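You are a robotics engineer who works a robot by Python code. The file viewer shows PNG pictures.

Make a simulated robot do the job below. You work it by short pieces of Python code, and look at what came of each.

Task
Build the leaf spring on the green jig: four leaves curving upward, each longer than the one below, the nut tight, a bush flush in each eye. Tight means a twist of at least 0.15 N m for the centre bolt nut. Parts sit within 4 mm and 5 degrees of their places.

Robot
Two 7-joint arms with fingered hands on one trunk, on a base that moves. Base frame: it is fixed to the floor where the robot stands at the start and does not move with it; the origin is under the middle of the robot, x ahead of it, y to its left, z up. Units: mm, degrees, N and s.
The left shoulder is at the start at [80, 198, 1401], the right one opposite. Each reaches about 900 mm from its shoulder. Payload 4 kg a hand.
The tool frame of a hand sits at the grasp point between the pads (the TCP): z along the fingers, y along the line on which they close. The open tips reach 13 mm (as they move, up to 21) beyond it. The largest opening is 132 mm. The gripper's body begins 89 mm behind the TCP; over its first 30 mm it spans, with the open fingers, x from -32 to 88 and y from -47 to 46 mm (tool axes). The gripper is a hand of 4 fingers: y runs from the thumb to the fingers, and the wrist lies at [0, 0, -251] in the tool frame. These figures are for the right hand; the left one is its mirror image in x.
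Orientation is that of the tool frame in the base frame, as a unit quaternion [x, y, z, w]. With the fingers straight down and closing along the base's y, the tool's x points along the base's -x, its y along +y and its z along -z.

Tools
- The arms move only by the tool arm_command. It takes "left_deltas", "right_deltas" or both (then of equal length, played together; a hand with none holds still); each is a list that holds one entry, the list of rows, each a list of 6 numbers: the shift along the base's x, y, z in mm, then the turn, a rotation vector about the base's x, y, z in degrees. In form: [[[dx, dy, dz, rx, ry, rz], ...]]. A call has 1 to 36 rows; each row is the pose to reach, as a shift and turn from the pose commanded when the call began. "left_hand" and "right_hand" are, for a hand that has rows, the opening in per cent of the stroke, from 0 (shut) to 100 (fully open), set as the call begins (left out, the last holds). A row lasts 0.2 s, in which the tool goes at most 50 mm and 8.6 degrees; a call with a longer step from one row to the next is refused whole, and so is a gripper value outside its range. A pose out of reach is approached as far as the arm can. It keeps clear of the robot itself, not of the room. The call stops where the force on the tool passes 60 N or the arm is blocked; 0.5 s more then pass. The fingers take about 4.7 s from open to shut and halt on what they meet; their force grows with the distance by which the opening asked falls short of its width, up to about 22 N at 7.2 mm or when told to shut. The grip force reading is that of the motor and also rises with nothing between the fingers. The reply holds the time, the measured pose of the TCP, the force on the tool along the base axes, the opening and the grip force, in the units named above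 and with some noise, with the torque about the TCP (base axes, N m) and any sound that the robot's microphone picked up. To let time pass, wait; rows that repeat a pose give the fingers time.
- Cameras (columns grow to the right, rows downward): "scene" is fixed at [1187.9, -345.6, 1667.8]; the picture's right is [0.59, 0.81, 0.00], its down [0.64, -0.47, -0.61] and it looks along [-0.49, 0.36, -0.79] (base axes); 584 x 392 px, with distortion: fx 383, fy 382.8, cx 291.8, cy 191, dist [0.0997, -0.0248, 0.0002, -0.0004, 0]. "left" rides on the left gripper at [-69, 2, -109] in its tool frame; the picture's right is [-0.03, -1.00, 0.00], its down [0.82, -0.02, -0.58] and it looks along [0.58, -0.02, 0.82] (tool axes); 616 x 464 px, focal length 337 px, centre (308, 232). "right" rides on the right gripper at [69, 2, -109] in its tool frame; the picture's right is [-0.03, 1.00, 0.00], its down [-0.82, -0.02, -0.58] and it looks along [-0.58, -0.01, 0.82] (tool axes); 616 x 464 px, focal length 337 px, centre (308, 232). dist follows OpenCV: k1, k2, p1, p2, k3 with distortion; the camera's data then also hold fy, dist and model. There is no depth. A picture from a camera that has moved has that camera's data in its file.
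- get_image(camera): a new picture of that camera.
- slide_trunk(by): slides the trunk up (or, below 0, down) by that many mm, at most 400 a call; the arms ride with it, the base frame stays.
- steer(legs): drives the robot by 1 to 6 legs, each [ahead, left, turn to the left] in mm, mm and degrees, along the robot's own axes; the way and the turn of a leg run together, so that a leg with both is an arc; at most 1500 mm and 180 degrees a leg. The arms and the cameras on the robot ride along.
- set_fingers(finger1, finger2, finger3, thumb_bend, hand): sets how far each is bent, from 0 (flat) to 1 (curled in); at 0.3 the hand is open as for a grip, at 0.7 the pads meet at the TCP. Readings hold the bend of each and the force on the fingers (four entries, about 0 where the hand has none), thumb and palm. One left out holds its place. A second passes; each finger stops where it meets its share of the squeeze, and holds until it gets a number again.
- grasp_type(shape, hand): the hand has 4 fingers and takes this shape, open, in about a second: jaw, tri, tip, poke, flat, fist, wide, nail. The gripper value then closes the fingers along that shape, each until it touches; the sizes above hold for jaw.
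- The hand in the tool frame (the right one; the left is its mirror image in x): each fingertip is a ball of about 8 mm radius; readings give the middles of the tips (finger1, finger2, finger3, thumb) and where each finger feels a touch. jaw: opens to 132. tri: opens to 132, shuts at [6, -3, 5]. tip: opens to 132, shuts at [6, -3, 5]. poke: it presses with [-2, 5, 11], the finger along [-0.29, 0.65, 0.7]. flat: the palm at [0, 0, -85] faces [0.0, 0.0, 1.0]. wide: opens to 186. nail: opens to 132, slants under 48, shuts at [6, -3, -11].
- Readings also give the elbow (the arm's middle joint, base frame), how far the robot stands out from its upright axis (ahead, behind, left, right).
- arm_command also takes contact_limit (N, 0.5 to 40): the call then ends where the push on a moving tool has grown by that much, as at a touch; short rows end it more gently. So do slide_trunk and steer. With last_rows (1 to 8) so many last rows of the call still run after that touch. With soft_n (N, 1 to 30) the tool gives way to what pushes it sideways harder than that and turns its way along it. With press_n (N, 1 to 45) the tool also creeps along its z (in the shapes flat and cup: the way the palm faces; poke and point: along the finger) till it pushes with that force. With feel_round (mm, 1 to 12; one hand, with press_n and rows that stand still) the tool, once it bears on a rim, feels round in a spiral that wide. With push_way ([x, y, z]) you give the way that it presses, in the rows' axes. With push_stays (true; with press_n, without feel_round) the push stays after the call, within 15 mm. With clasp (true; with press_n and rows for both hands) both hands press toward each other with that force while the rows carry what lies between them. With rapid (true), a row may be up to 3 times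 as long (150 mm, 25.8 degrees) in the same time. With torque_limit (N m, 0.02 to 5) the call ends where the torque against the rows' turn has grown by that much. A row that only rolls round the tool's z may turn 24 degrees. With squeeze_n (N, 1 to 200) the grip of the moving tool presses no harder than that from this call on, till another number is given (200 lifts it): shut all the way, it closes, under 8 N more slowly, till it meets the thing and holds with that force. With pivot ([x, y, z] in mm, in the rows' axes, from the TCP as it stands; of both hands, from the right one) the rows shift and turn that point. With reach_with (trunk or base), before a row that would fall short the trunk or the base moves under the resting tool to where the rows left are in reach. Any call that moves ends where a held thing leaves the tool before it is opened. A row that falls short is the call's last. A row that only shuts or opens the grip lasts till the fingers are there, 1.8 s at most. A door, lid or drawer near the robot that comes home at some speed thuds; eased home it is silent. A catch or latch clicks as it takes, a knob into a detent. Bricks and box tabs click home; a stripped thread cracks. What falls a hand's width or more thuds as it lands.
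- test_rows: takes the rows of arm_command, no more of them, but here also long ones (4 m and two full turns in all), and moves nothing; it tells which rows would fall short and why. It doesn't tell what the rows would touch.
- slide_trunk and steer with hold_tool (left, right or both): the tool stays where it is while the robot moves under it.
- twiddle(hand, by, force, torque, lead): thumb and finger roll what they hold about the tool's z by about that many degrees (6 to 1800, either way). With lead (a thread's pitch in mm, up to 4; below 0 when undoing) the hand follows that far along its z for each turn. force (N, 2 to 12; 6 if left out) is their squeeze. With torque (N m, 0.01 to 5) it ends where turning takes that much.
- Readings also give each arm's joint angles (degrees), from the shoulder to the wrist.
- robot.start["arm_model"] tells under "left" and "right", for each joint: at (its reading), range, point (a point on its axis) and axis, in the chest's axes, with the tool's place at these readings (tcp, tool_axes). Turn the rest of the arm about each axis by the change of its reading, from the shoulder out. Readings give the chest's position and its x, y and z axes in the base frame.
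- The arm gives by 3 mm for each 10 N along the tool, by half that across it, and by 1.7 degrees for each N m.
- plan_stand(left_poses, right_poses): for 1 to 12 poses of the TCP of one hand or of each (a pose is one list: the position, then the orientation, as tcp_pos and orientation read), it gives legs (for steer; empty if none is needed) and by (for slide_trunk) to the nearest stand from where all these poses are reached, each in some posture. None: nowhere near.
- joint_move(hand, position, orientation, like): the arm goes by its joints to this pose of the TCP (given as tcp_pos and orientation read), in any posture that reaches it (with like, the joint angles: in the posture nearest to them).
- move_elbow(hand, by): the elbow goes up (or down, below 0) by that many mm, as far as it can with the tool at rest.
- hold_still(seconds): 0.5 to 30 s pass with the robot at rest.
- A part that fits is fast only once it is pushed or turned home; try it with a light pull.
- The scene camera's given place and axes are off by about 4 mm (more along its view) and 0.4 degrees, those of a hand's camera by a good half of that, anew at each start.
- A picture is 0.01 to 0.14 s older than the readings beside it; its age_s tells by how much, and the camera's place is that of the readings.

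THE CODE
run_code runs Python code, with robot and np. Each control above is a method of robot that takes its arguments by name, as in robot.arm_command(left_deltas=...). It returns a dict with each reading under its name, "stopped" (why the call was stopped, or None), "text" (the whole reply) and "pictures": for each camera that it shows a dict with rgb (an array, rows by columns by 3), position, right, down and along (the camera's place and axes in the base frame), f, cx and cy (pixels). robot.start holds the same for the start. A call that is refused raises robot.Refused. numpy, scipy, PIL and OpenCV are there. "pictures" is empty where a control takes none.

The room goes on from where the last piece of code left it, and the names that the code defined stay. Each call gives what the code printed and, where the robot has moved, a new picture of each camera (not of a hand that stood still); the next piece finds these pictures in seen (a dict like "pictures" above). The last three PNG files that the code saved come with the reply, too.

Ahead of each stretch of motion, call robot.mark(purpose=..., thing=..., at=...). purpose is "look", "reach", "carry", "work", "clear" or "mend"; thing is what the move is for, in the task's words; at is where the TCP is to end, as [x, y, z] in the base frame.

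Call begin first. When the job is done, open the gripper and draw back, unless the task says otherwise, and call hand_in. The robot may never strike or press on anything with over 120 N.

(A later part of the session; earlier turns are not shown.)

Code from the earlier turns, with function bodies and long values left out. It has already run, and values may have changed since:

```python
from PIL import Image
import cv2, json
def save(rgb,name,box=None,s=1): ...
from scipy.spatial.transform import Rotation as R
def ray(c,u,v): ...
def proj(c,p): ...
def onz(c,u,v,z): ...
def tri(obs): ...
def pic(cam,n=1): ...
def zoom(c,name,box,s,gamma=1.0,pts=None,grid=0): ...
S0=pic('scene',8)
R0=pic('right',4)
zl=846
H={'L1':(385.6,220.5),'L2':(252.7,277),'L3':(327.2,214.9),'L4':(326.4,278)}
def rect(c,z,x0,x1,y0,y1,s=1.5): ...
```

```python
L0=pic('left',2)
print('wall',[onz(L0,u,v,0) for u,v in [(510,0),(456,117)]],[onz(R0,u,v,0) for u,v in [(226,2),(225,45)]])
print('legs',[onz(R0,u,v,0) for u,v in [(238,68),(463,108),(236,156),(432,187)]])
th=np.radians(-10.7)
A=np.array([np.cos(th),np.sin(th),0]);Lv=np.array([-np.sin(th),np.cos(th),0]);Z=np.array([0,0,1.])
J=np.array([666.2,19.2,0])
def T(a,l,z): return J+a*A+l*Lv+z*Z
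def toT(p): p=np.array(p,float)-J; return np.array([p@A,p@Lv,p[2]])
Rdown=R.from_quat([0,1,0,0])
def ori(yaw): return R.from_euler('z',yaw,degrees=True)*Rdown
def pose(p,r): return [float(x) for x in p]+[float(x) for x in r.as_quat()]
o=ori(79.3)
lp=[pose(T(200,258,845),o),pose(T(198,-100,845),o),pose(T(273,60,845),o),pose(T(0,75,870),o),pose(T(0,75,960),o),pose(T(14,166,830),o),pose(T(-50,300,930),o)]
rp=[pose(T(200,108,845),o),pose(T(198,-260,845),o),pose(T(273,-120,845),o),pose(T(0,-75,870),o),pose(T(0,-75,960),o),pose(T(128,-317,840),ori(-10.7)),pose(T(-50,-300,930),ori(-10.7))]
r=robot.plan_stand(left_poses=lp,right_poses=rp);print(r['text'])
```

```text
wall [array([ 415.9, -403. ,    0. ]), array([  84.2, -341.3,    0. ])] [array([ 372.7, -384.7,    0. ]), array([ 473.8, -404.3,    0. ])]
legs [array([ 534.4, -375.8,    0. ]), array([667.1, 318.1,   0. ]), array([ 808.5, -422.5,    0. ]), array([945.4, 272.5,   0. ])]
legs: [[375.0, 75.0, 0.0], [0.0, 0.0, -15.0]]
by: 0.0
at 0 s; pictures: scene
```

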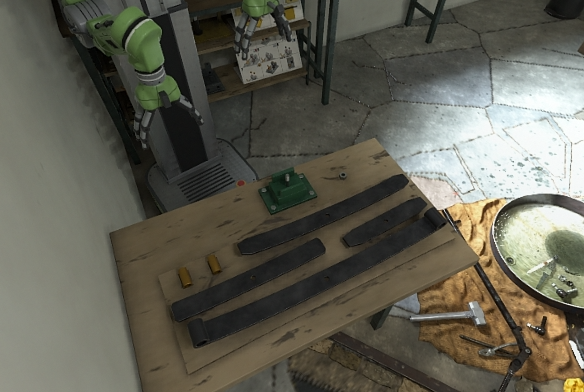

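```python
from scipy.optimize import least_squares
AM=robot.start['arm_model']
def fk(h,q,allp=False):
    m=AM[h];Rm=np.eye(3);t=np.zeros(3);pts=[]
    for i in range(7):
        ax=np.array(m['axis'][i]);p=np.array(m['point'][i]);pts.append(Rm@p+t)
        Ri=R.from_rotvec(ax/np.linalg.norm(ax)*np.radians(q[i]-m['at'][i])).as_matrix()
        t=t+Rm@(p-Ri@p);Rm=Rm@Ri
    out=(Rm@np.array(m['tcp'])+t,Rm@np.array(m['tool_axes']).T)
    return out+(np.array(pts),) if allp else out
def ik(h,p,rot,chest,yaw,q0=None):
    m=AM[h];Rc=R.from_euler('z',yaw,degrees=True).as_matrix()
    pc=Rc.T@(np.array(p)-chest);Rt=Rc.T@rot.as_matrix()
    lo,hi=np.array(m['range']).T
    q0=np.clip(np.array(m['at'] if q0 is None else q0,float),lo+1,hi-1)
    def f(q):
        x,Rm=fk(h,q);return np.r_[x-pc,200*R.from_matrix(Rm@Rt.T).as_rotvec(),0.01*(q-q0)]
    s=least_squares(f,q0,bounds=(lo,hi))
    return s.x,np.linalg.norm(s.fun[:6])
for a0,zc in [(-330,1400),(-330,1330),(-350,1300),(-370,1280),(-300,1400)]:
    ch=T(a0,0,zc);print(a0,zc,ch)
    for h,ps in (('left',lp),('right',rp)):
        for p in ps:
            q,e=ik(h,p[:3],R.from_quat(p[3:]),ch,-10.7);print('  ',h,toT(p[:3]),q,round(e,1))
```

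```text
-330 1400 [ 341.9   80.5 1400. ]
   left [200. 258. 845.] [  7.6   4.6  36.   50.  144.2 110.4 -43.4] 0.0
   left [ 198. -100.  845.] [-33.5  33.6  14.7  33.4 150.1  98.2   3.5] 0.0
   left [273.  60. 845.] [-14.7  35.   13.8  32.1 150.5  97.2 -14.9] 0.0
   left [  0.  75. 870.] [-26.  -35.8  48.1  86.9 137.2 123.3 -16.8] 0.0
   left [  0.  75. 960.] [-26.  -29.3  43.3 104.  105.7 164.  -48.3] 0.0
   left [ 14. 166. 830.] [ -6.8 -38.6  49.1  80.7 143.8 111.4 -29.5] 0.0
   left [-50. 300. 930.] [ 27.  -49.   54.  102.1 128.4 136.7 -78.5] 0.0
   right [200. 108. 845.] [-34.1  37.   10.6  33.4 150.5  97.2   4.5] 0.0
   right [ 198. -260.  845.] [  7.9   4.7  34.4  52.2 143.8 111.3 -44.1] 0.0
   right [ 273. -120.  845.] [ -8.4  30.   16.6  37.  148.9 100.7 -22.7] 0.0
   right [ -0. -75. 870.] [-26.  -35.6  47.7  87.3 137.1 123.5 -16.9] 0.0
   right [ -0. -75. 960.] [-26.  -43.9  66.5  88.  123.6 143.3 -30.5] 0.0
   right [ 128. -317.  840.] [ 17.5  -6.8  34.8  66.7 141.1 116.3  33.7] 0.0
   right [ -50. -300.  930.] [ 27.  -46.2  49.7 105.  126.6 139.3   9.6] 0.0
-330 1330 [ 341.9   80.5 1330. ]
   left [200. 258. 845.] [  7.6   2.2  42.2  57.6 134.4 127.8 -53.2] 0.0
   left [ 198. -100.  845.] [-33.5  27.3  25.2  42.2 141.2 116.3  -5.3] 0.0
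   left [273.  60. 845.] [-14.7  28.1  25.1  40.7 141.7 115.3 -23.6] 0.0
   left [  0.  75. 870.] [-26.  -29.6  41.5 102.5 116.  152.6 -38. ] 0.0
   left [  0.  75. 960.] [-26.  -49.5  82.3  85.2 105.7 164.  -48.3] 0.0
   left [ 14. 166. 830.] [ -6.8 -38.9  50.1  92.8 132.2 131.3 -41.1] 0.0
   left [-50. 300. 930.] [  27.   -51.6   64.   105.6  105.7  164.  -101.3] 0.0
   right [200. 108. 845.] [-34.1  29.5  23.1  41.3 141.8 115.2  -4.2] 0.0
   right [ 198. -260.  845.] [  7.9   0.3  46.   54.8 135.3 126.3 -52.6] 0.0
   right [ 273. -120.  845.] [ -8.4  23.8  28.6  43.1 140.5 117.5 -31.1] 0.0
   right [ -0. -75. 870.] [-26.  -41.4  61.   89.1 126.5 139.4 -27.5] 0.0
   right [ -0. -75. 960.] [-26.  -55.3  90.   79.9 115.8 152.8 -38.2] 0.0
   right [ 128. -317.  840.] [ 17.5  -9.8  43.1  72.1 130.5 133.7  23.1] 0.0
   right [ -50. -300.  930.] [ 26.9 -56.5  70.3 101.6 113.9 155.   -3. ] 0.0
-350 1300 [ 322.3   84.2 1300. ]
   left [200. 258. 845.] [  7.3   7.4  41.2  56.7 130.7 133.5 -56.6] 0.0
   left [ 198. -100.  845.] [-32.4  32.1  23.9  41.1 139.2 120.   -8.5] 0.0
   left [273.  60. 845.] [-14.2  34.   23.1  38.9 140.1 118.3 -25.7] 0.0
   left [  0.  75. 870.] [-24.3 -29.2  50.1  97.1 105.7 164.  -50. ] 0.0
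   left [  0.  75. 960.] [-24.3 -51.2  95.   74.3 105.7 164.  -50. ] 0.4
   left [ 14. 166. 830.] [ -6.3 -32.9  48.7  94.9 123.4 143.6 -50.3] 0.0
   left [-50. 300. 930.] [ 24.8 -57.4  80.6  94.8 105.7 164.  -99.1] 0.0
   right [200. 108. 845.] [-33.   34.2  22.5  39.4 140.  118.5  -7.1] 0.0
   right [ 198. -260.  845.] [  7.6   4.6  47.7  51.3 132.6 130.6 -54.9] 0.0
   right [ 273. -120.  845.] [ -8.1  29.3  27.6  40.5 138.9 120.4 -33. ] 0.0
   right [ -0. -75. 870.] [-24.3 -41.5  69.9  82.8 122.3 145.  -33.4] 0.0
   right [ -0. -75. 960.] [-24.3 -51.2  95.   74.3 105.7 164.  -50. ] 0.5
   right [ 128. -317.  840.] [ 16.6  -6.2  45.6  69.4 126.  140.   19.4] 0.0
   right [ -50. -300.  930.] [ 24.8 -59.7  83.3  93.1 110.1 159.2  -4.7] 0.0
-370 1280 [ 302.6   87.9 1280. ]
   left [200. 258. 845.] [  7.   13.   39.4  54.4 129.  136.  -58.1] 0.0
   left [ 198. -100.  845.] [-31.3  37.9  21.   38.5 138.9 120.5  -9.9] 0.0
   left [273.  60. 845.] [-13.7  41.1  19.   35.6 140.3 117.9 -26. ] 0.0
   left [  0.  75. 870.] [-22.8 -30.9  61.3  87.6 105.7 164.  -51.5] 0.0
   left [  0.  75. 960.] [-22.8 -47.4  95.   73.  105.7 164.  -51.5] 11.2
   left [ 14. 166. 830.] [ -5.9 -26.   45.3  96.  113.9 155.1 -60.3] 0.0
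   left [-50. 300. 930.] [ 23.  -58.7  90.7  86.  105.7 164.  -97.3] 0.0
   right [200. 108. 845.] [-31.9  40.1  19.7  36.5 139.9 118.7  -8.3] 0.0
   right [ 198. -260.  845.] [  7.3   9.8  47.   47.9 131.4 132.4 -55.8] 0.0
   right [ 273. -120.  845.] [ -7.8  36.   24.2  37.2 138.9 120.4 -33.3] 0.0
   right [ -0. -75. 870.] [-22.8 -40.   76.2  76.3 120.  147.8 -37.2] 0.0
   right [ -0. -75. 960.] [-22.8 -47.4  95.   73.  105.7 164.  -51.5] 11.2
   right [ 128. -317.  840.] [ 15.9  -2.   46.4  66.  123.5 143.3  17.6] 0.0
   right [ -50. -300.  930.] [ 23.  -59.9  92.1  85.2 108.2 161.3  -4.8] 0.0
-300 1400 [ 371.4   74.9 1400. ]
   left [200. 258. 845.] [  8.2  -3.5  40.3  55.4 143.  112.8 -45.1] 0.0
   left [ 198. -100.  845.] [-35.4  23.6  22.4  39.6 147.7 103.4   3. ] 0.0
   left [273.  60. 845.] [-15.5  23.   23.3  39.3 147.7 103.3 -16.8] 0.0
   left [  0.  75. 870.] [-29.  -41.   48.   91.6 137.8 122.3 -13.3] 0.0
   left [  0.  75. 960.] [-29.  -33.7  42.1 109.7 105.7 164.  -45.3] 0.0
   left [ 14. 166. 830.] [ -7.6 -44.5  49.3  85.4 144.6 109.8 -27.8] 0.0
   left [-50. 300. 930.] [ 30.9 -54.5  53.4 106.6 130.4 133.8 -80.4] 0.0
   right [200. 108. 845.] [-36.   26.5  18.5  40.3 147.8 103.1   3.8] 0.0
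   right [ 198. -260.  845.] [  8.5  -3.3  38.7  57.4 142.6 113.7 -45.9] 0.0
   right [ 273. -120.  845.] [ -8.9  19.1  24.5  43.9 146.4 106.1 -24.7] 0.0
   right [ -0. -75. 870.] [-29.  -40.4  46.8  92.5 137.5 122.8 -13.5] 0.0
   right [ -0. -75. 960.] [-29.  -48.8  64.8  94.5 123.6 143.2 -27.4] 0.0
   right [ 128. -317.  840.] [ 18.9 -13.3  36.9  71.9 140.4 117.6  31.6] 0.0
   right [ -50. -300.  930.] [ 30.9 -50.9  48.1 110.1 128.2 137.    7.3] 0.0
at 0 s; pictures: none, as the robot has not moved
```

```python
robot.mark(purpose="reach",thing="shortest leaf",at=[float(x) for x in T(200,183,900)])
r=robot.steer(legs=[[324,97,-10.5]]);print(r['text'])
```

```text
time: 3.0
left_tcp_pos: [706.9, 174.3, 1058.1]
left_orientation: [0.091, 0.996, 0.0, -0.002]
left_ft_force: [0.0, -0.2, -0.4]
left_wrist_torque: [-0.02, 0.02, 0.0]
left_width: 132.0
left_finger_force: 0.0
left_shape: jaw
left_bend: [0.3, 0.3, 0.3, 0.3]
left_finger forces: [0.0, 0.1, 0.1, 0.0, 0.1, 0.1]
left_fingertips: [[-18.1, 74.6, 5.7], [18.0, 73.7, 5.3], [17.9, -73.3, 4.8], [-17.3, -74.0, 4.7]]
left_joint angles: [-5.2, -59.8, 95.2, 82.3, 107.1, 162.5, -157.7]
left_elbow: [428.4, 249.6, 1199.9]
right_tcp_pos: [722.1, -174.9, 985.9]
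right_orientation: [0.091, 0.996, 0.0, -0.001]
right_ft_force: [-1.0, 0.0, 0.3]
right_wrist_torque: [0.01, 0.01, 0.01]
right_width: 131.8
right_finger_force: 0.0
right_shape: jaw
right_bend: [0.3, 0.3, 0.3, 0.3]
right_finger forces: [0.0, 0.0, 0.0, 0.1, 0.0, 0.0]
right_fingertips: [[18.1, 73.5, 5.0], [-18.0, 74.4, 4.3], [-17.8, -74.0, 5.4], [18.5, -73.8, 5.0]]
right_joint angles: [-4.9, -24.4, 60.6, 80.5, 110.3, 159.0, 25.2]
right_elbow: [430.0, -147.8, 1138.0]
trunk travel left (down, up): [-811.0, 29.0]
robot x, y, heading: [328.2, 65.1, -10.4]
stands out: [488.0, 275.0, 275.0, 275.0]
chest position: [333.3, 66.2, 1401.1]
chest axes: [[0.9833, -0.182, -0.0024], [0.182, 0.9833, -0.0003], [0.0024, -0.0001, 1.0]]
at 3 s; pictures: scene, right, left
```

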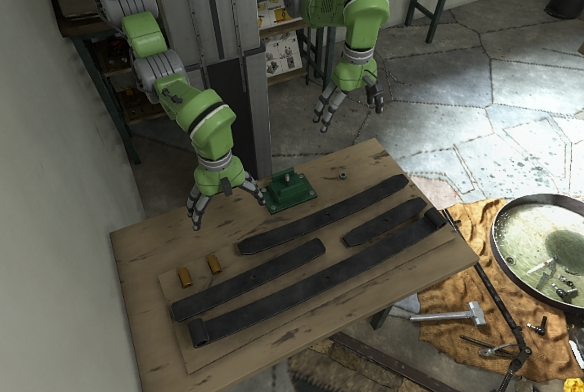

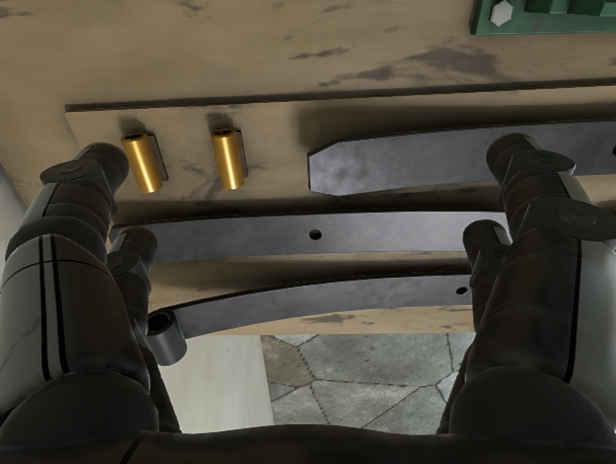

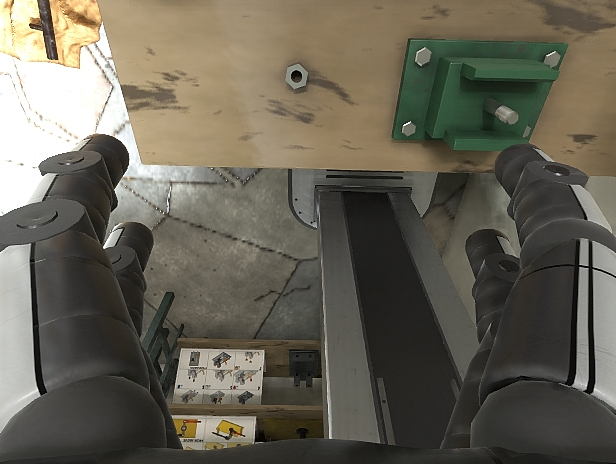

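```python
R1=pic('right',5);L1=pic('left',5);S1=pic('scene',6)
zoom(L1,'a.png',(380,25,580,170),7,0.7,grid=10)
zoom(R1,'b.png',(50,90,350,270),5,0.6,grid=10)
zoom(R1,'c.png',(290,80,616,340),4.5,0.5,grid=10)
```

```text
at 3 s; pictures: a.png, b.png, c.png
```

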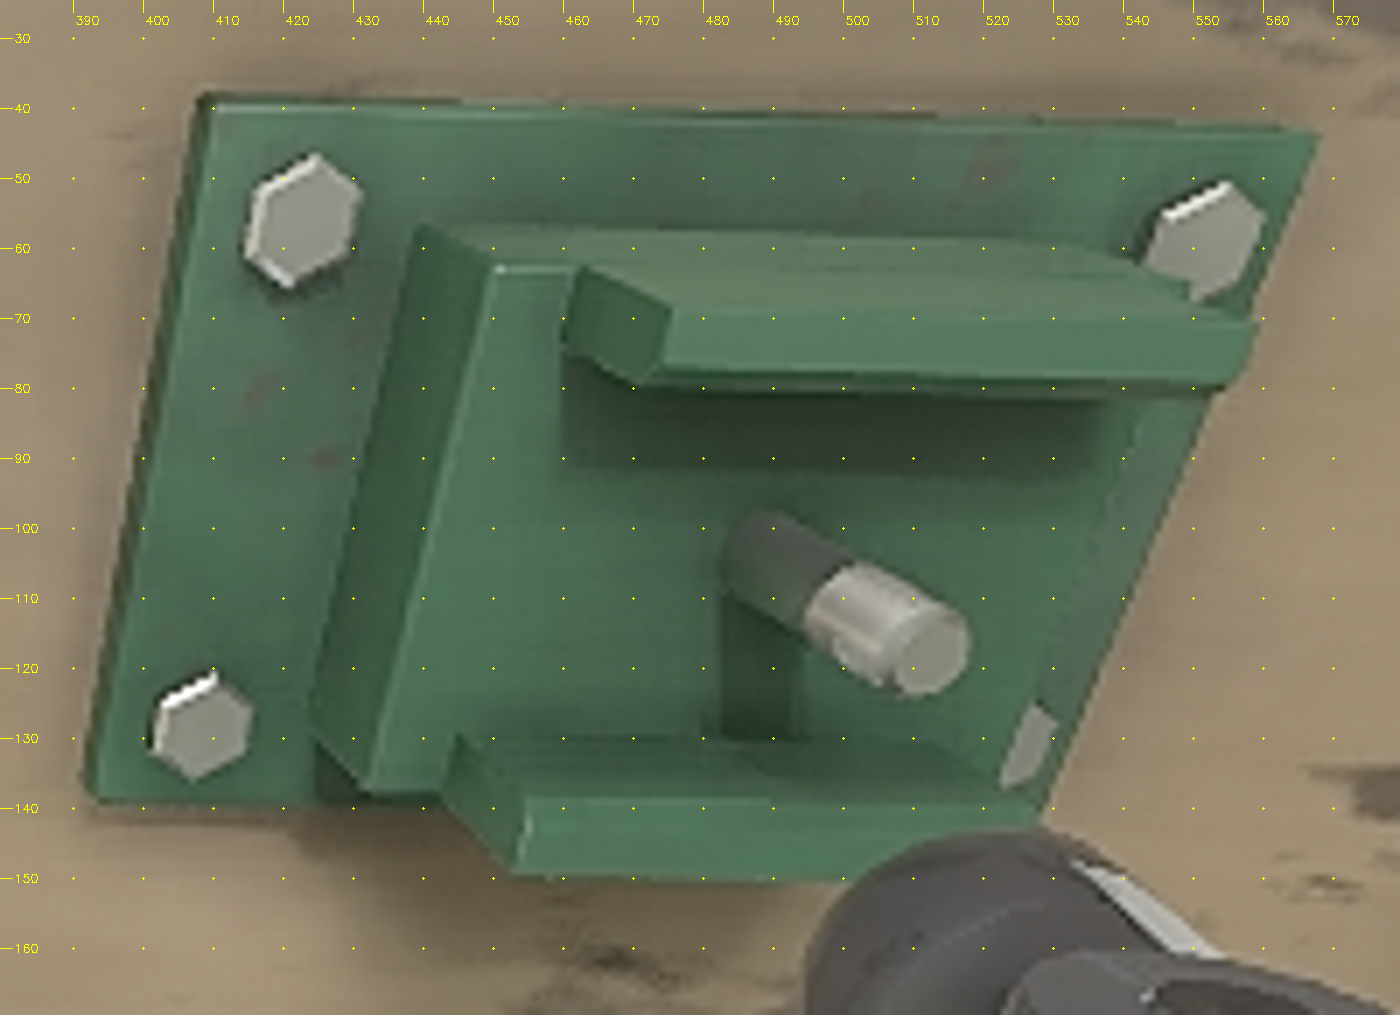

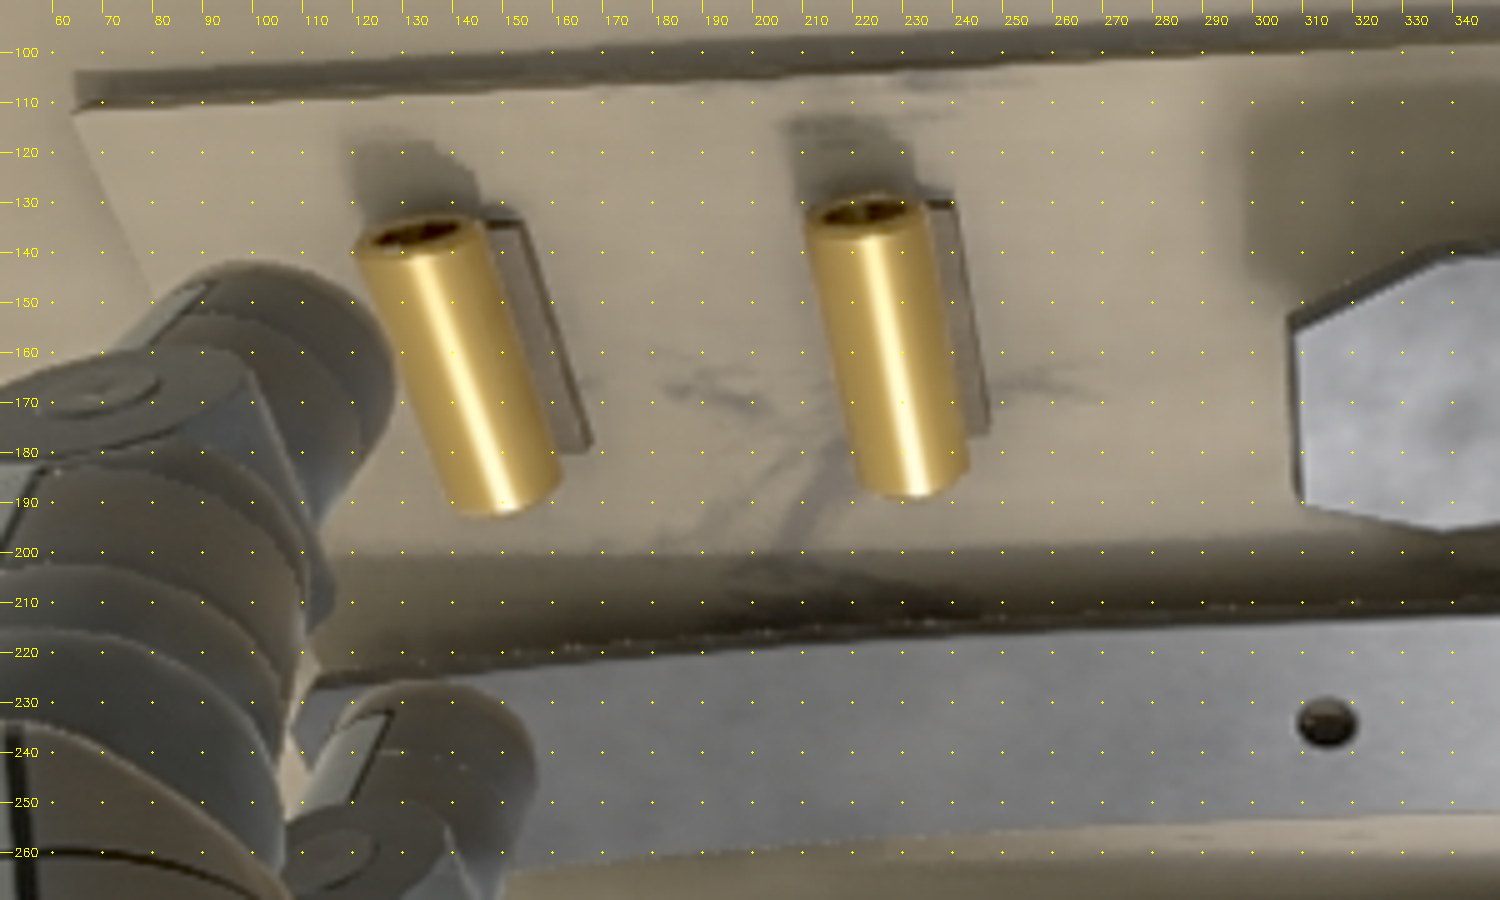

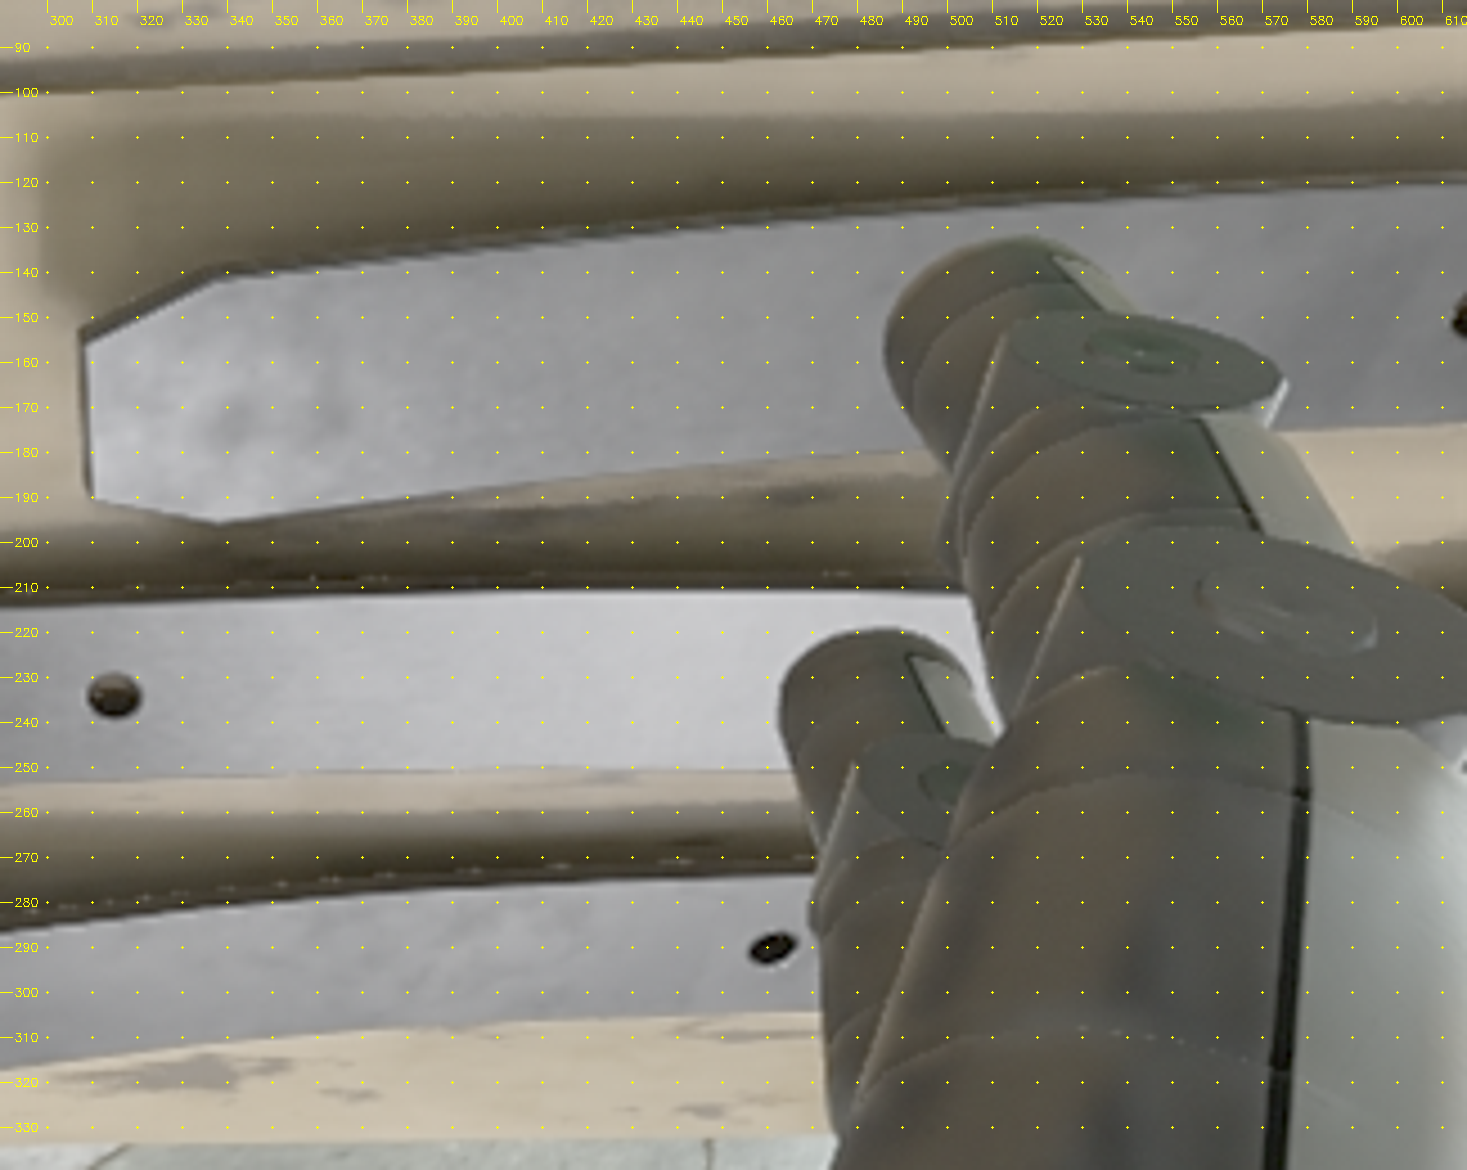

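```python
def tt(name,obs):
    p,e=tri(obs);print(name,p,'T',toT(p),e);return p
tt('hole2',[(S0,252.7,277),(R0,297.3,401.5),(R1,315,234.2)])
tt('hole2',[(S0,252.7,277),(R1,315,234.2)])
tt('hole2',[(R0,297.3,401.5),(R1,315,234.2)])
tt('hole4',[(S0,326.4,278),(R1,461.2,290.2)])
tt('l3 end',[(S0,237,243.5),(R0,303.3,383.3),(R1,308.5,156)])
tt('l3 end b',[(S0,241.5,252.5),(R1,310,190.5)])
tt('l3 sh',[(S0,245.5,238.3),(R0,320.5,377),(R1,337,141.5)])
tt('l3 sh b',[(S0,251.5,252.5),(R1,338,196)])
tt('board',[(R0,152.8,326.6),(R1,64.3,112)])
tt('board bottom',[(R0,154.5,322.7),(R1,64.8,104)])
tt('bush1',[(R0,195.4,348.6),(R1,133,136.5)])
tt('bush2',[(R0,252.4,353.7),(R1,222.3,132.2)])
tt('bolt',[(S0,286.8,175),(L1,512,117.6)])
tt('screw',[(S0,311.2,192.3),(L1,423.2,56)])
tt('screw',[(S0,300.7,175.9),(L1,408.7,128.8)])
tt('screw',[(S0,273,206.8),(L1,552,59.5),(R0,420,328.7),(R1,502,11.5)])
tt('nut',[(S0,342.7,174.3),(L1,296.3,75.8)])
for u,v in [(475.3,68.5),(473.5,77.3),(559.3,70.7),(555.5,79.3),(455,138.3),(452.8,149.3)]: print('cheek',toT(onz(L1,u,v,891)))
for u,v in [(450,63),(431.8,137.7),(462.5,62.7),(459.5,74),(445,129.5),(442,138),(489,104)]: print('block',toT(onz(L1,u,v,862)))
for u,v in [(315,213.7),(315,253.8),(309,234),(321,234)]: print('L2',toT(onz(R1,u,v,844)))
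zoom(R1,'a.png',(130,280,260,380),9,0.5,grid=10)
zoom(L1,'b.png',(270,50,330,100),14,0.8,grid=10)
zoom(R1,'c.png',(460,0,616,60),8,0.6,grid=10)
```

```text
hole2 [ 828.4 -192.7  846.5] T [ 198.7 -178.1  846.5] [1.5, 0.9, 1.2]
hole2 [ 828.5 -193.1  847.5] T [ 198.9 -178.5  847.5] [1.2, 1.2]
hole2 [ 831.  -192.2  844.5] T [ 201.2 -177.2  844.5] [0.1, 0.1]
hole4 [929.4 -59.3 846.8] T [273.2 -28.2 846.8] [0.1, 0.1]
l3 end [ 744.9 -181.3  869. ] T [ 114.5 -182.4  869. ] [1.6, 1.0, 1.4]
l3 end b [ 772.  -185.9  871. ] T [ 142.  -181.9  871. ] [1.0, 1.0]
l3 sh [ 741.2 -158.8  863.5] T [ 106.8 -161.   863.5] [1.2, 1.0, 0.8]
l3 sh b [ 783.4 -166.3  866.7] T [ 149.6 -160.5  866.7] [1.0, 1.0]
board [ 688.9 -364.   824.8] T [  93.4 -372.3  824.8] [0.2, 0.2]
board bottom [ 683.7 -361.1  823.2] T [  87.8 -370.4  823.2] [0.2, 0.2]
bush1 [ 714.8 -313.2  838.5] T [ 109.5 -317.6  838.5] [0.0, 0.0]
bush2 [ 725.6 -243.8  839.5] T [ 107.2 -247.4  839.5] [0.0, 0.0]
bolt [668.7  19.1 904.1] T [  2.4   0.3 904.1] [2.6, 2.6]
screw [710.9  69.8 836.8] T [ 34.5  58.  836.8] [2.2, 2.2]
screw [647.1  81.5 836. ] T [-30.3  57.7 836. ] [2.1, 2.1]
screw [689.2 -41.5 835.9] T [ 33.9 -55.4 835.9] [2.3, 3.0, 1.7, 0.2]
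nut [711.9 182.4 835.2] T [ 14.6 168.9 835.2] [2.7, 2.7]
cheek [ 36.2  35.4 891. ]
cheek [ 30.1  34.8 891. ]
cheek [ 36.6 -28.1 891. ]
cheek [ 30.6 -28.  891. ]
cheek [-17.4  35.4 891. ]
cheek [-27.   34.6 891. ]
block [ 35.1  44.2 862. ]
block [-27.6  43.8 862. ]
block [ 35.7  34.  862. ]
block [ 27.1  34.  862. ]
block [-19.6  33.6 862. ]
block [-27.6  34.3 862. ]
block [  3.9   1.1 862. ]
L2 [ 179.5 -177.1  844. ]
L2 [ 224.5 -177.5  844. ]
L2 [ 201.3 -182.8  844. ]
L2 [ 201.5 -171.8  844. ]
at 3 s; pictures: a.png, b.png, c.png
```

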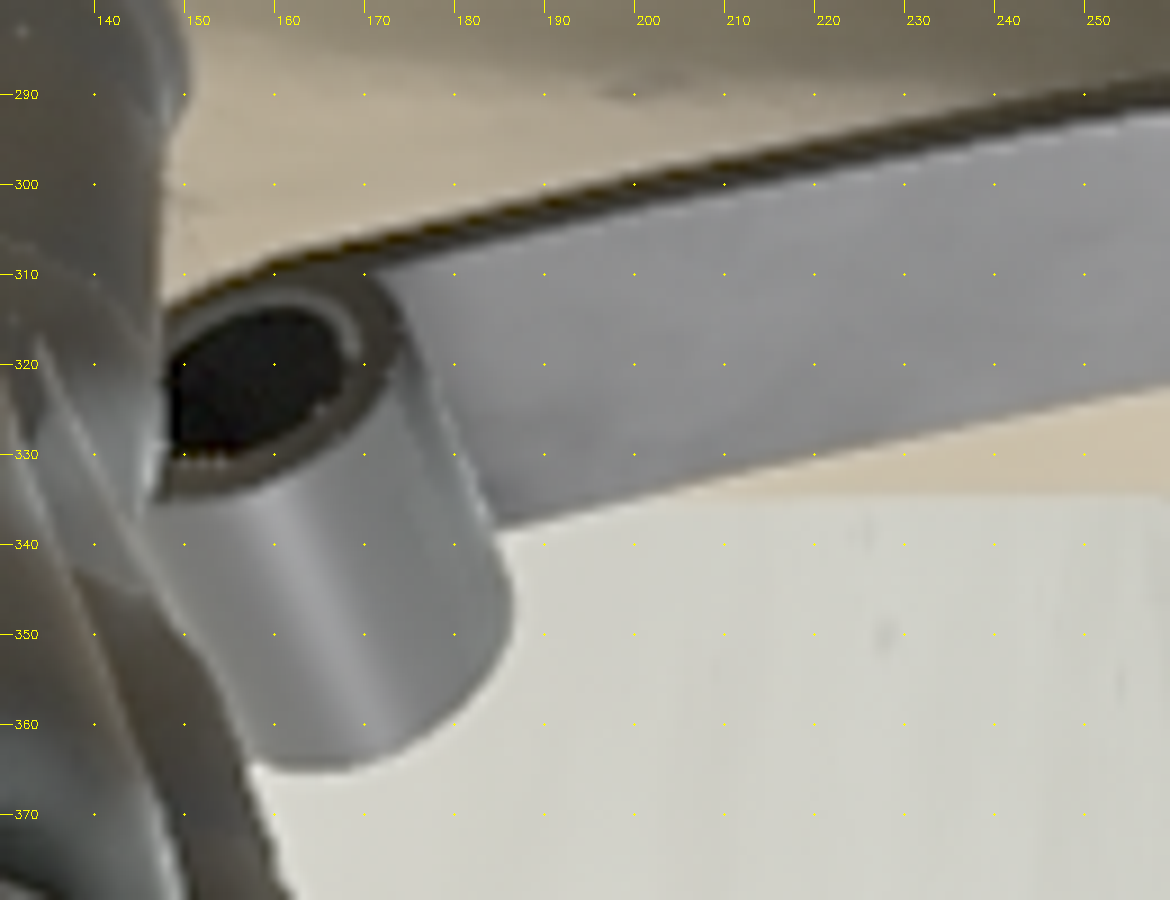

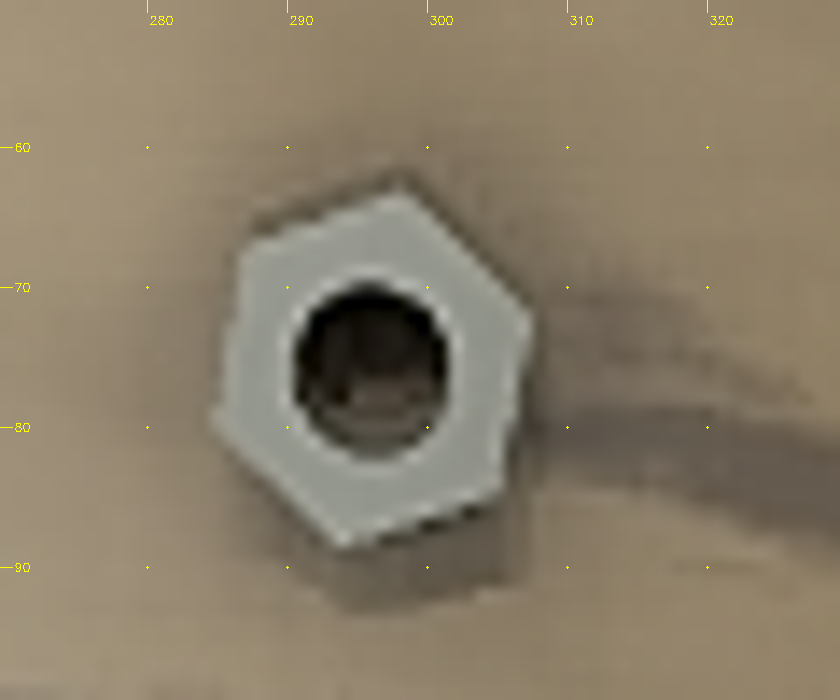

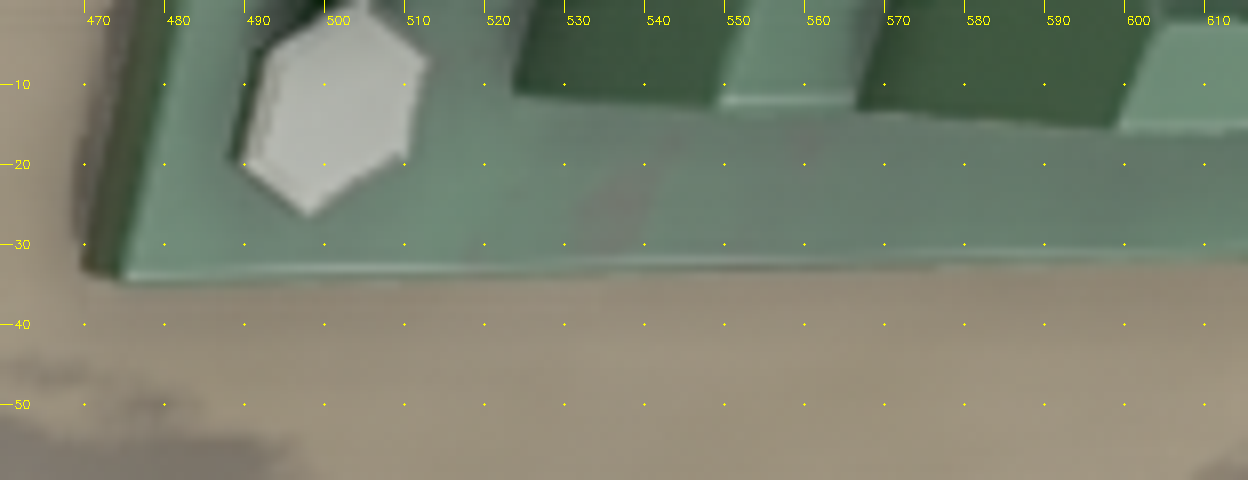

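```python
from scipy.spatial.transform import Slerp
from scipy.interpolate import PchipInterpolator
last=r
def state():
    global last
    last=robot.get_image(camera='scene');return last
print(state().keys())
def cur(h,s=None):
    s=s or last
    return np.array(s[h+'_tcp_pos'],float),R.from_quat(s[h+'_orientation'])
def curve(pts,rad=30):
    # polyline with rounded corners -> dense points
    pts=[np.array(p,float) for p in pts];out=[pts[0]]
    for i in range(1,len(pts)-1):
        a,b,c=pts[i-1:i+2];la=np.linalg.norm(b-a);lc=np.linalg.norm(c-b)
        if la<1e-6 or lc<1e-6: continue
        p0=b+(a-b)/la*min(rad,la/2);p2=b+(c-b)/lc*min(rad,lc/2)
        for t in np.linspace(0,1,12): out.append((1-t)**2*p0+2*t*(1-t)*b+t*t*p2)
    out.append(pts[-1]);out=np.array(out)
    s=np.r_[0,np.cumsum(np.linalg.norm(np.diff(out,axis=0),axis=1)+1e-9)]
    return out,s
def ease(t,a=0.25):
    v=1/(1-a)
    return np.where(t<a,v*t*t/(2*a),np.where(t>1-a,1-v*(1-t)**2/(2*a),v*(t-a/2)))
def plan(goals,step=40,astep=7.5,rad=30,nmin=2,rwin=(0,1)):
    # goals: {hand:(waypoints,rot)}
    info={};n=nmin
    for h,(wps,rot) in goals.items():
        p,r0=cur(h);c,s=curve([p]+list(wps),rad)
        rv=np.zeros(3) if rot is None else (rot*r0.inv()).as_rotvec(degrees=True)
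        info[h]=(p,c,s,rv)
        n=max(n,int(np.ceil(s[-1]/step/0.75)),int(np.ceil(np.linalg.norm(rv)/astep/0.75/(rwin[1]-rwin[0]))))
    e=ease(np.arange(1,n+1)/n);kw={}
    er=np.clip((e-rwin[0])/(rwin[1]-rwin[0]),0,1)
    for h,(p,c,s,rv) in info.items():
        P=np.stack([np.interp(e*s[-1],s,c[:,i]) for i in range(3)],1)-p
        kw[h+'_deltas']=[np.c_[P,np.outer(er,rv)].round(3).tolist()]
    return kw
def show(r,hands=('left','right')):
    print('t',r['time'],'stopped:',r['stopped'])
    for l in r['text'].split('\n'):
        k=l.split(':')[0]
        if not (k.startswith('left_') or k.startswith('right_') or k in('time','stands out','chest axes','robot x, y, heading','trunk travel left (down, up)')): print('  ',l)
    for h in hands:
        p,ro=cur(h,r);e=(ro*Rdown.inv()).as_euler('ZYX',degrees=True)
        print(h,'T',toT(p),'ypr',e,'F',r[h+'_ft_force'],'M',r[h+'_wrist_torque'],'w',r[h+'_width'],'g',r[h+'_finger_force'],r[h+'_finger forces'])
def cmd(**kw):
    global last
    r=robot.arm_command(**kw);last=r
    show(r,[h for h in('left','right') if h+'_deltas' in kw]);return r
def mark(p,thing,at): robot.mark(purpose=p,thing=thing,at=[round(float(x),1) for x in at])
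last=r
for u,v in [(342.7,237.5),(349.5,245.5),(419.5,196.7),(426.3,203.6)]: print('end',toT(onz(S0,u,v,851)))
for u,v in [(352,229.5),(360.5,243),(408,200),(418.5,212.5)]: print('sh',toT(onz(S0,u,v,849)))
def grips(c,head,d,z):
    u=np.array([-np.sin(np.radians(head)),np.cos(np.radians(head)),0]);c=np.array([c[0],c[1],z])
    return c+d*u,c-d*u
c1=T(201,184,0);gl,gr=grips(c1,-5.5,70,925)
kw=plan({'left':([gl+[-20,0,50],gl],ori(84.5)),'right':([gr+[-20,-30,55],gr],ori(84.5))})
print(len(kw['left_deltas'][0]));print(robot.test_rows(**kw)['text'])
```

```text
dict_keys(['stopped', 'text', 'taken', 'pictures'])
end [198.7  57.6 851. ]
end [224.9  61.2 851. ]
end [176.5 301.6 851. ]
end [202.1 303.6 851. ]
sh [187.7  90.8 849. ]
sh [229.4  89.6 849. ]
sh [171.7 269.7 849. ]
sh [215.5 270.  849. ]
17
every row is in reach
left fingertips at the last pose, as now bent (base frame): [[829.0, 257.0, 921.0], [826.0, 221.0, 921.0], [973.0, 207.0, 921.0], [977.0, 243.0, 921.0]]
right fingertips at the last pose, as now bent (base frame): [[813.0, 81.0, 921.0], [816.0, 117.0, 921.0], [964.0, 103.0, 921.0], [960.0, 67.0, 921.0]]
at 3 s; pictures: scene
```

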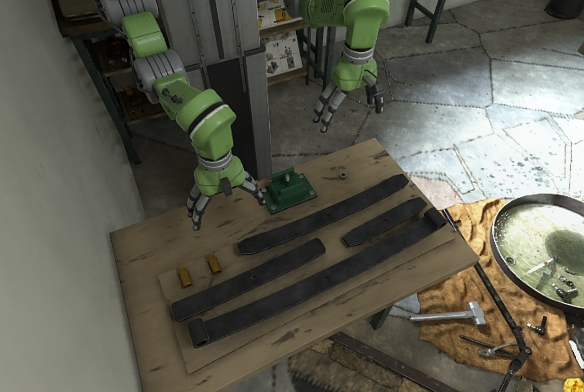

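```python
c1=T(202,182,0);gl,gr=grips(c1,-5.4,69,925)
kw=plan({'left':([gl+[-20,0,50],gl],ori(84.6)),'right':([gr+[-20,-30,55],gr],ori(84.6))})
mark('reach','shortest leaf',gl)
r=cmd(**kw,left_hand=43,right_hand=43)
print(r['text'])
```

```text
t 7.5 stopped: None
   left joints allow a turn about the tool's z of: [130.0, -230.0]
   right joints allow a turn about the tool's z of: [180.0, -170.0]
   chest position: [335.2, 67.8, 1396.9]
left T [192.  249.3 925.6] ypr [84.3  0.   0.2] F [0.6, 0.1, 0.9] M [0.0, 0.0, -0.02] w 56.6 g 0.1 [0.0, 0.0, 0.1, 0.0, 0.0, 0.1]
right T [207.4 112.1 927.2] ypr [84.3  0.1 -0.1] F [0.5, -0.4, -0.4] M [0.03, 0.02, -0.03] w 55.8 g 0.0 [0.0, 0.0, 0.0, 0.0, 0.0, 0.1]
time: 7.5
left_tcp_pos: [901.1, 228.5, 925.6]
left_orientation: [-0.671, 0.741, 0.001, -0.001]
left_ft_force: [0.6, 0.1, 0.9]
left_wrist_torque: [0.0, 0.0, -0.02]
left_width: 56.6
left_finger_force: 0.1
left_shape: jaw
left_bend: [0.53, 0.53, 0.53, 0.53]
left_finger forces: [0.0, 0.0, 0.1, 0.0, 0.0, 0.1]
left_fingertips: [[-18.4, 36.4, 4.3], [18.4, 36.3, 5.4], [19.0, -35.4, 4.9], [-18.1, -35.7, 5.1]]
left_joint angles: [8.2, 0.2, 47.5, 55.7, 132.9, 130.0, -50.4]
left_elbow: [591.9, 240.4, 1145.3]
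right_tcp_pos: [890.8, 90.8, 927.2]
right_orientation: [-0.671, 0.741, -0.001, 0.0]
right_ft_force: [0.5, -0.4, -0.4]
right_wrist_torque: [0.03, 0.02, -0.03]
right_width: 55.8
right_finger_force: 0.0
right_shape: jaw
right_bend: [0.53, 0.53, 0.53, 0.53]
right_finger forces: [0.0, 0.0, 0.0, 0.0, 0.0, 0.1]
right_fingertips: [[18.5, 35.9, 4.5], [-18.4, 35.9, 4.7], [-17.9, -35.7, 4.7], [18.5, -35.4, 4.8]]
right_joint angles: [-34.9, 33.6, 26.8, 31.4, 143.4, 111.8, -6.3]
right_elbow: [608.6, -34.6, 1202.6]
left joints allow a turn about the tool's z of: [130.0, -230.0]
right joints allow a turn about the tool's z of: [180.0, -170.0]
trunk travel left (down, up): [-811.0, 29.0]
robot x, y, heading: [328.2, 65.1, -10.4]
stands out: [617.0, 275.0, 358.0, 291.0]
chest position: [335.2, 67.8, 1396.9]
chest axes: [[0.9833, -0.1819, -0.0027], [0.1819, 0.9833, -0.0011], [0.0028, 0.0006, 1.0]]
at 7 s; pictures: scene, right, left
```

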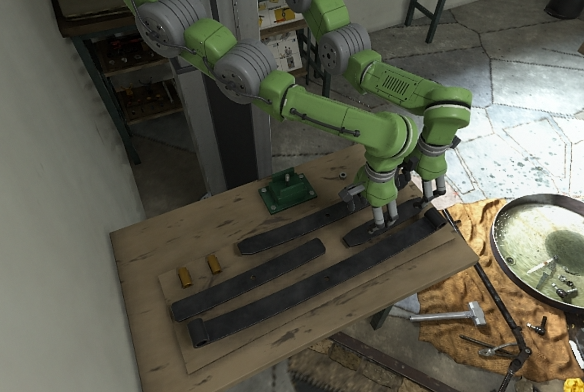

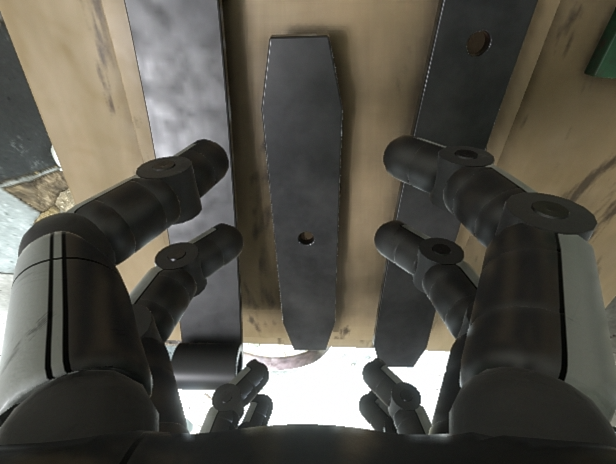

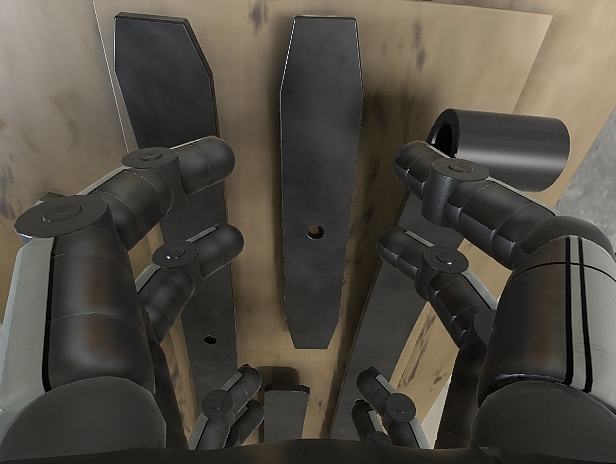

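```python
def hpic(h,n=4):
    c=pic(h,n);c['tcp'],c['rot']=cur(h);c['hand']=h;c['tips']=np.array(last[h+'_fingertips']);return c
R2=hpic('right');L2=hpic('left')
zoom(L2,'a.png',(260,0,616,360),3.6,0.55,grid=10)
zoom(R2,'b.png',(150,20,506,400),3.6,0.55,grid=10)
def ontool(c,u,v,ax,val):
    o,d=ray(c,u,v);o=c['rot'].inv().apply(o-c['tcp']);d=c['rot'].inv().apply(d);return o+d*(val-o[ax])/d[ax]
for c in (R2,L2): print(c['rot'].inv().apply(c['position']-c['tcp']))
print([pic('left')['position'] for i in range(3)])
print(ontool(L2,459,169,0,-29),ontool(L2,418,162,0,-18.4),ontool(L2,445,259,0,8),ontool(L2,62,213,0,-30),ontool(L2,150,157,0,-29))
```

```text
[  68.8    3.4 -107.5]
[ -70.1    0.3 -109.3]
[array([ 908. ,  298.3, 1034.9]), array([ 908. ,  298.3, 1034.9]), array([ 908. ,  298.3, 1034.9])]
[-29.  -45.2 -17.5] [-18.4 -43.1  11.7] [  8.  -51.8 -14.2] [-30.   52.6 -47.4] [-29.   46.6 -14. ]
at 7 s; pictures: a.png, b.png
```

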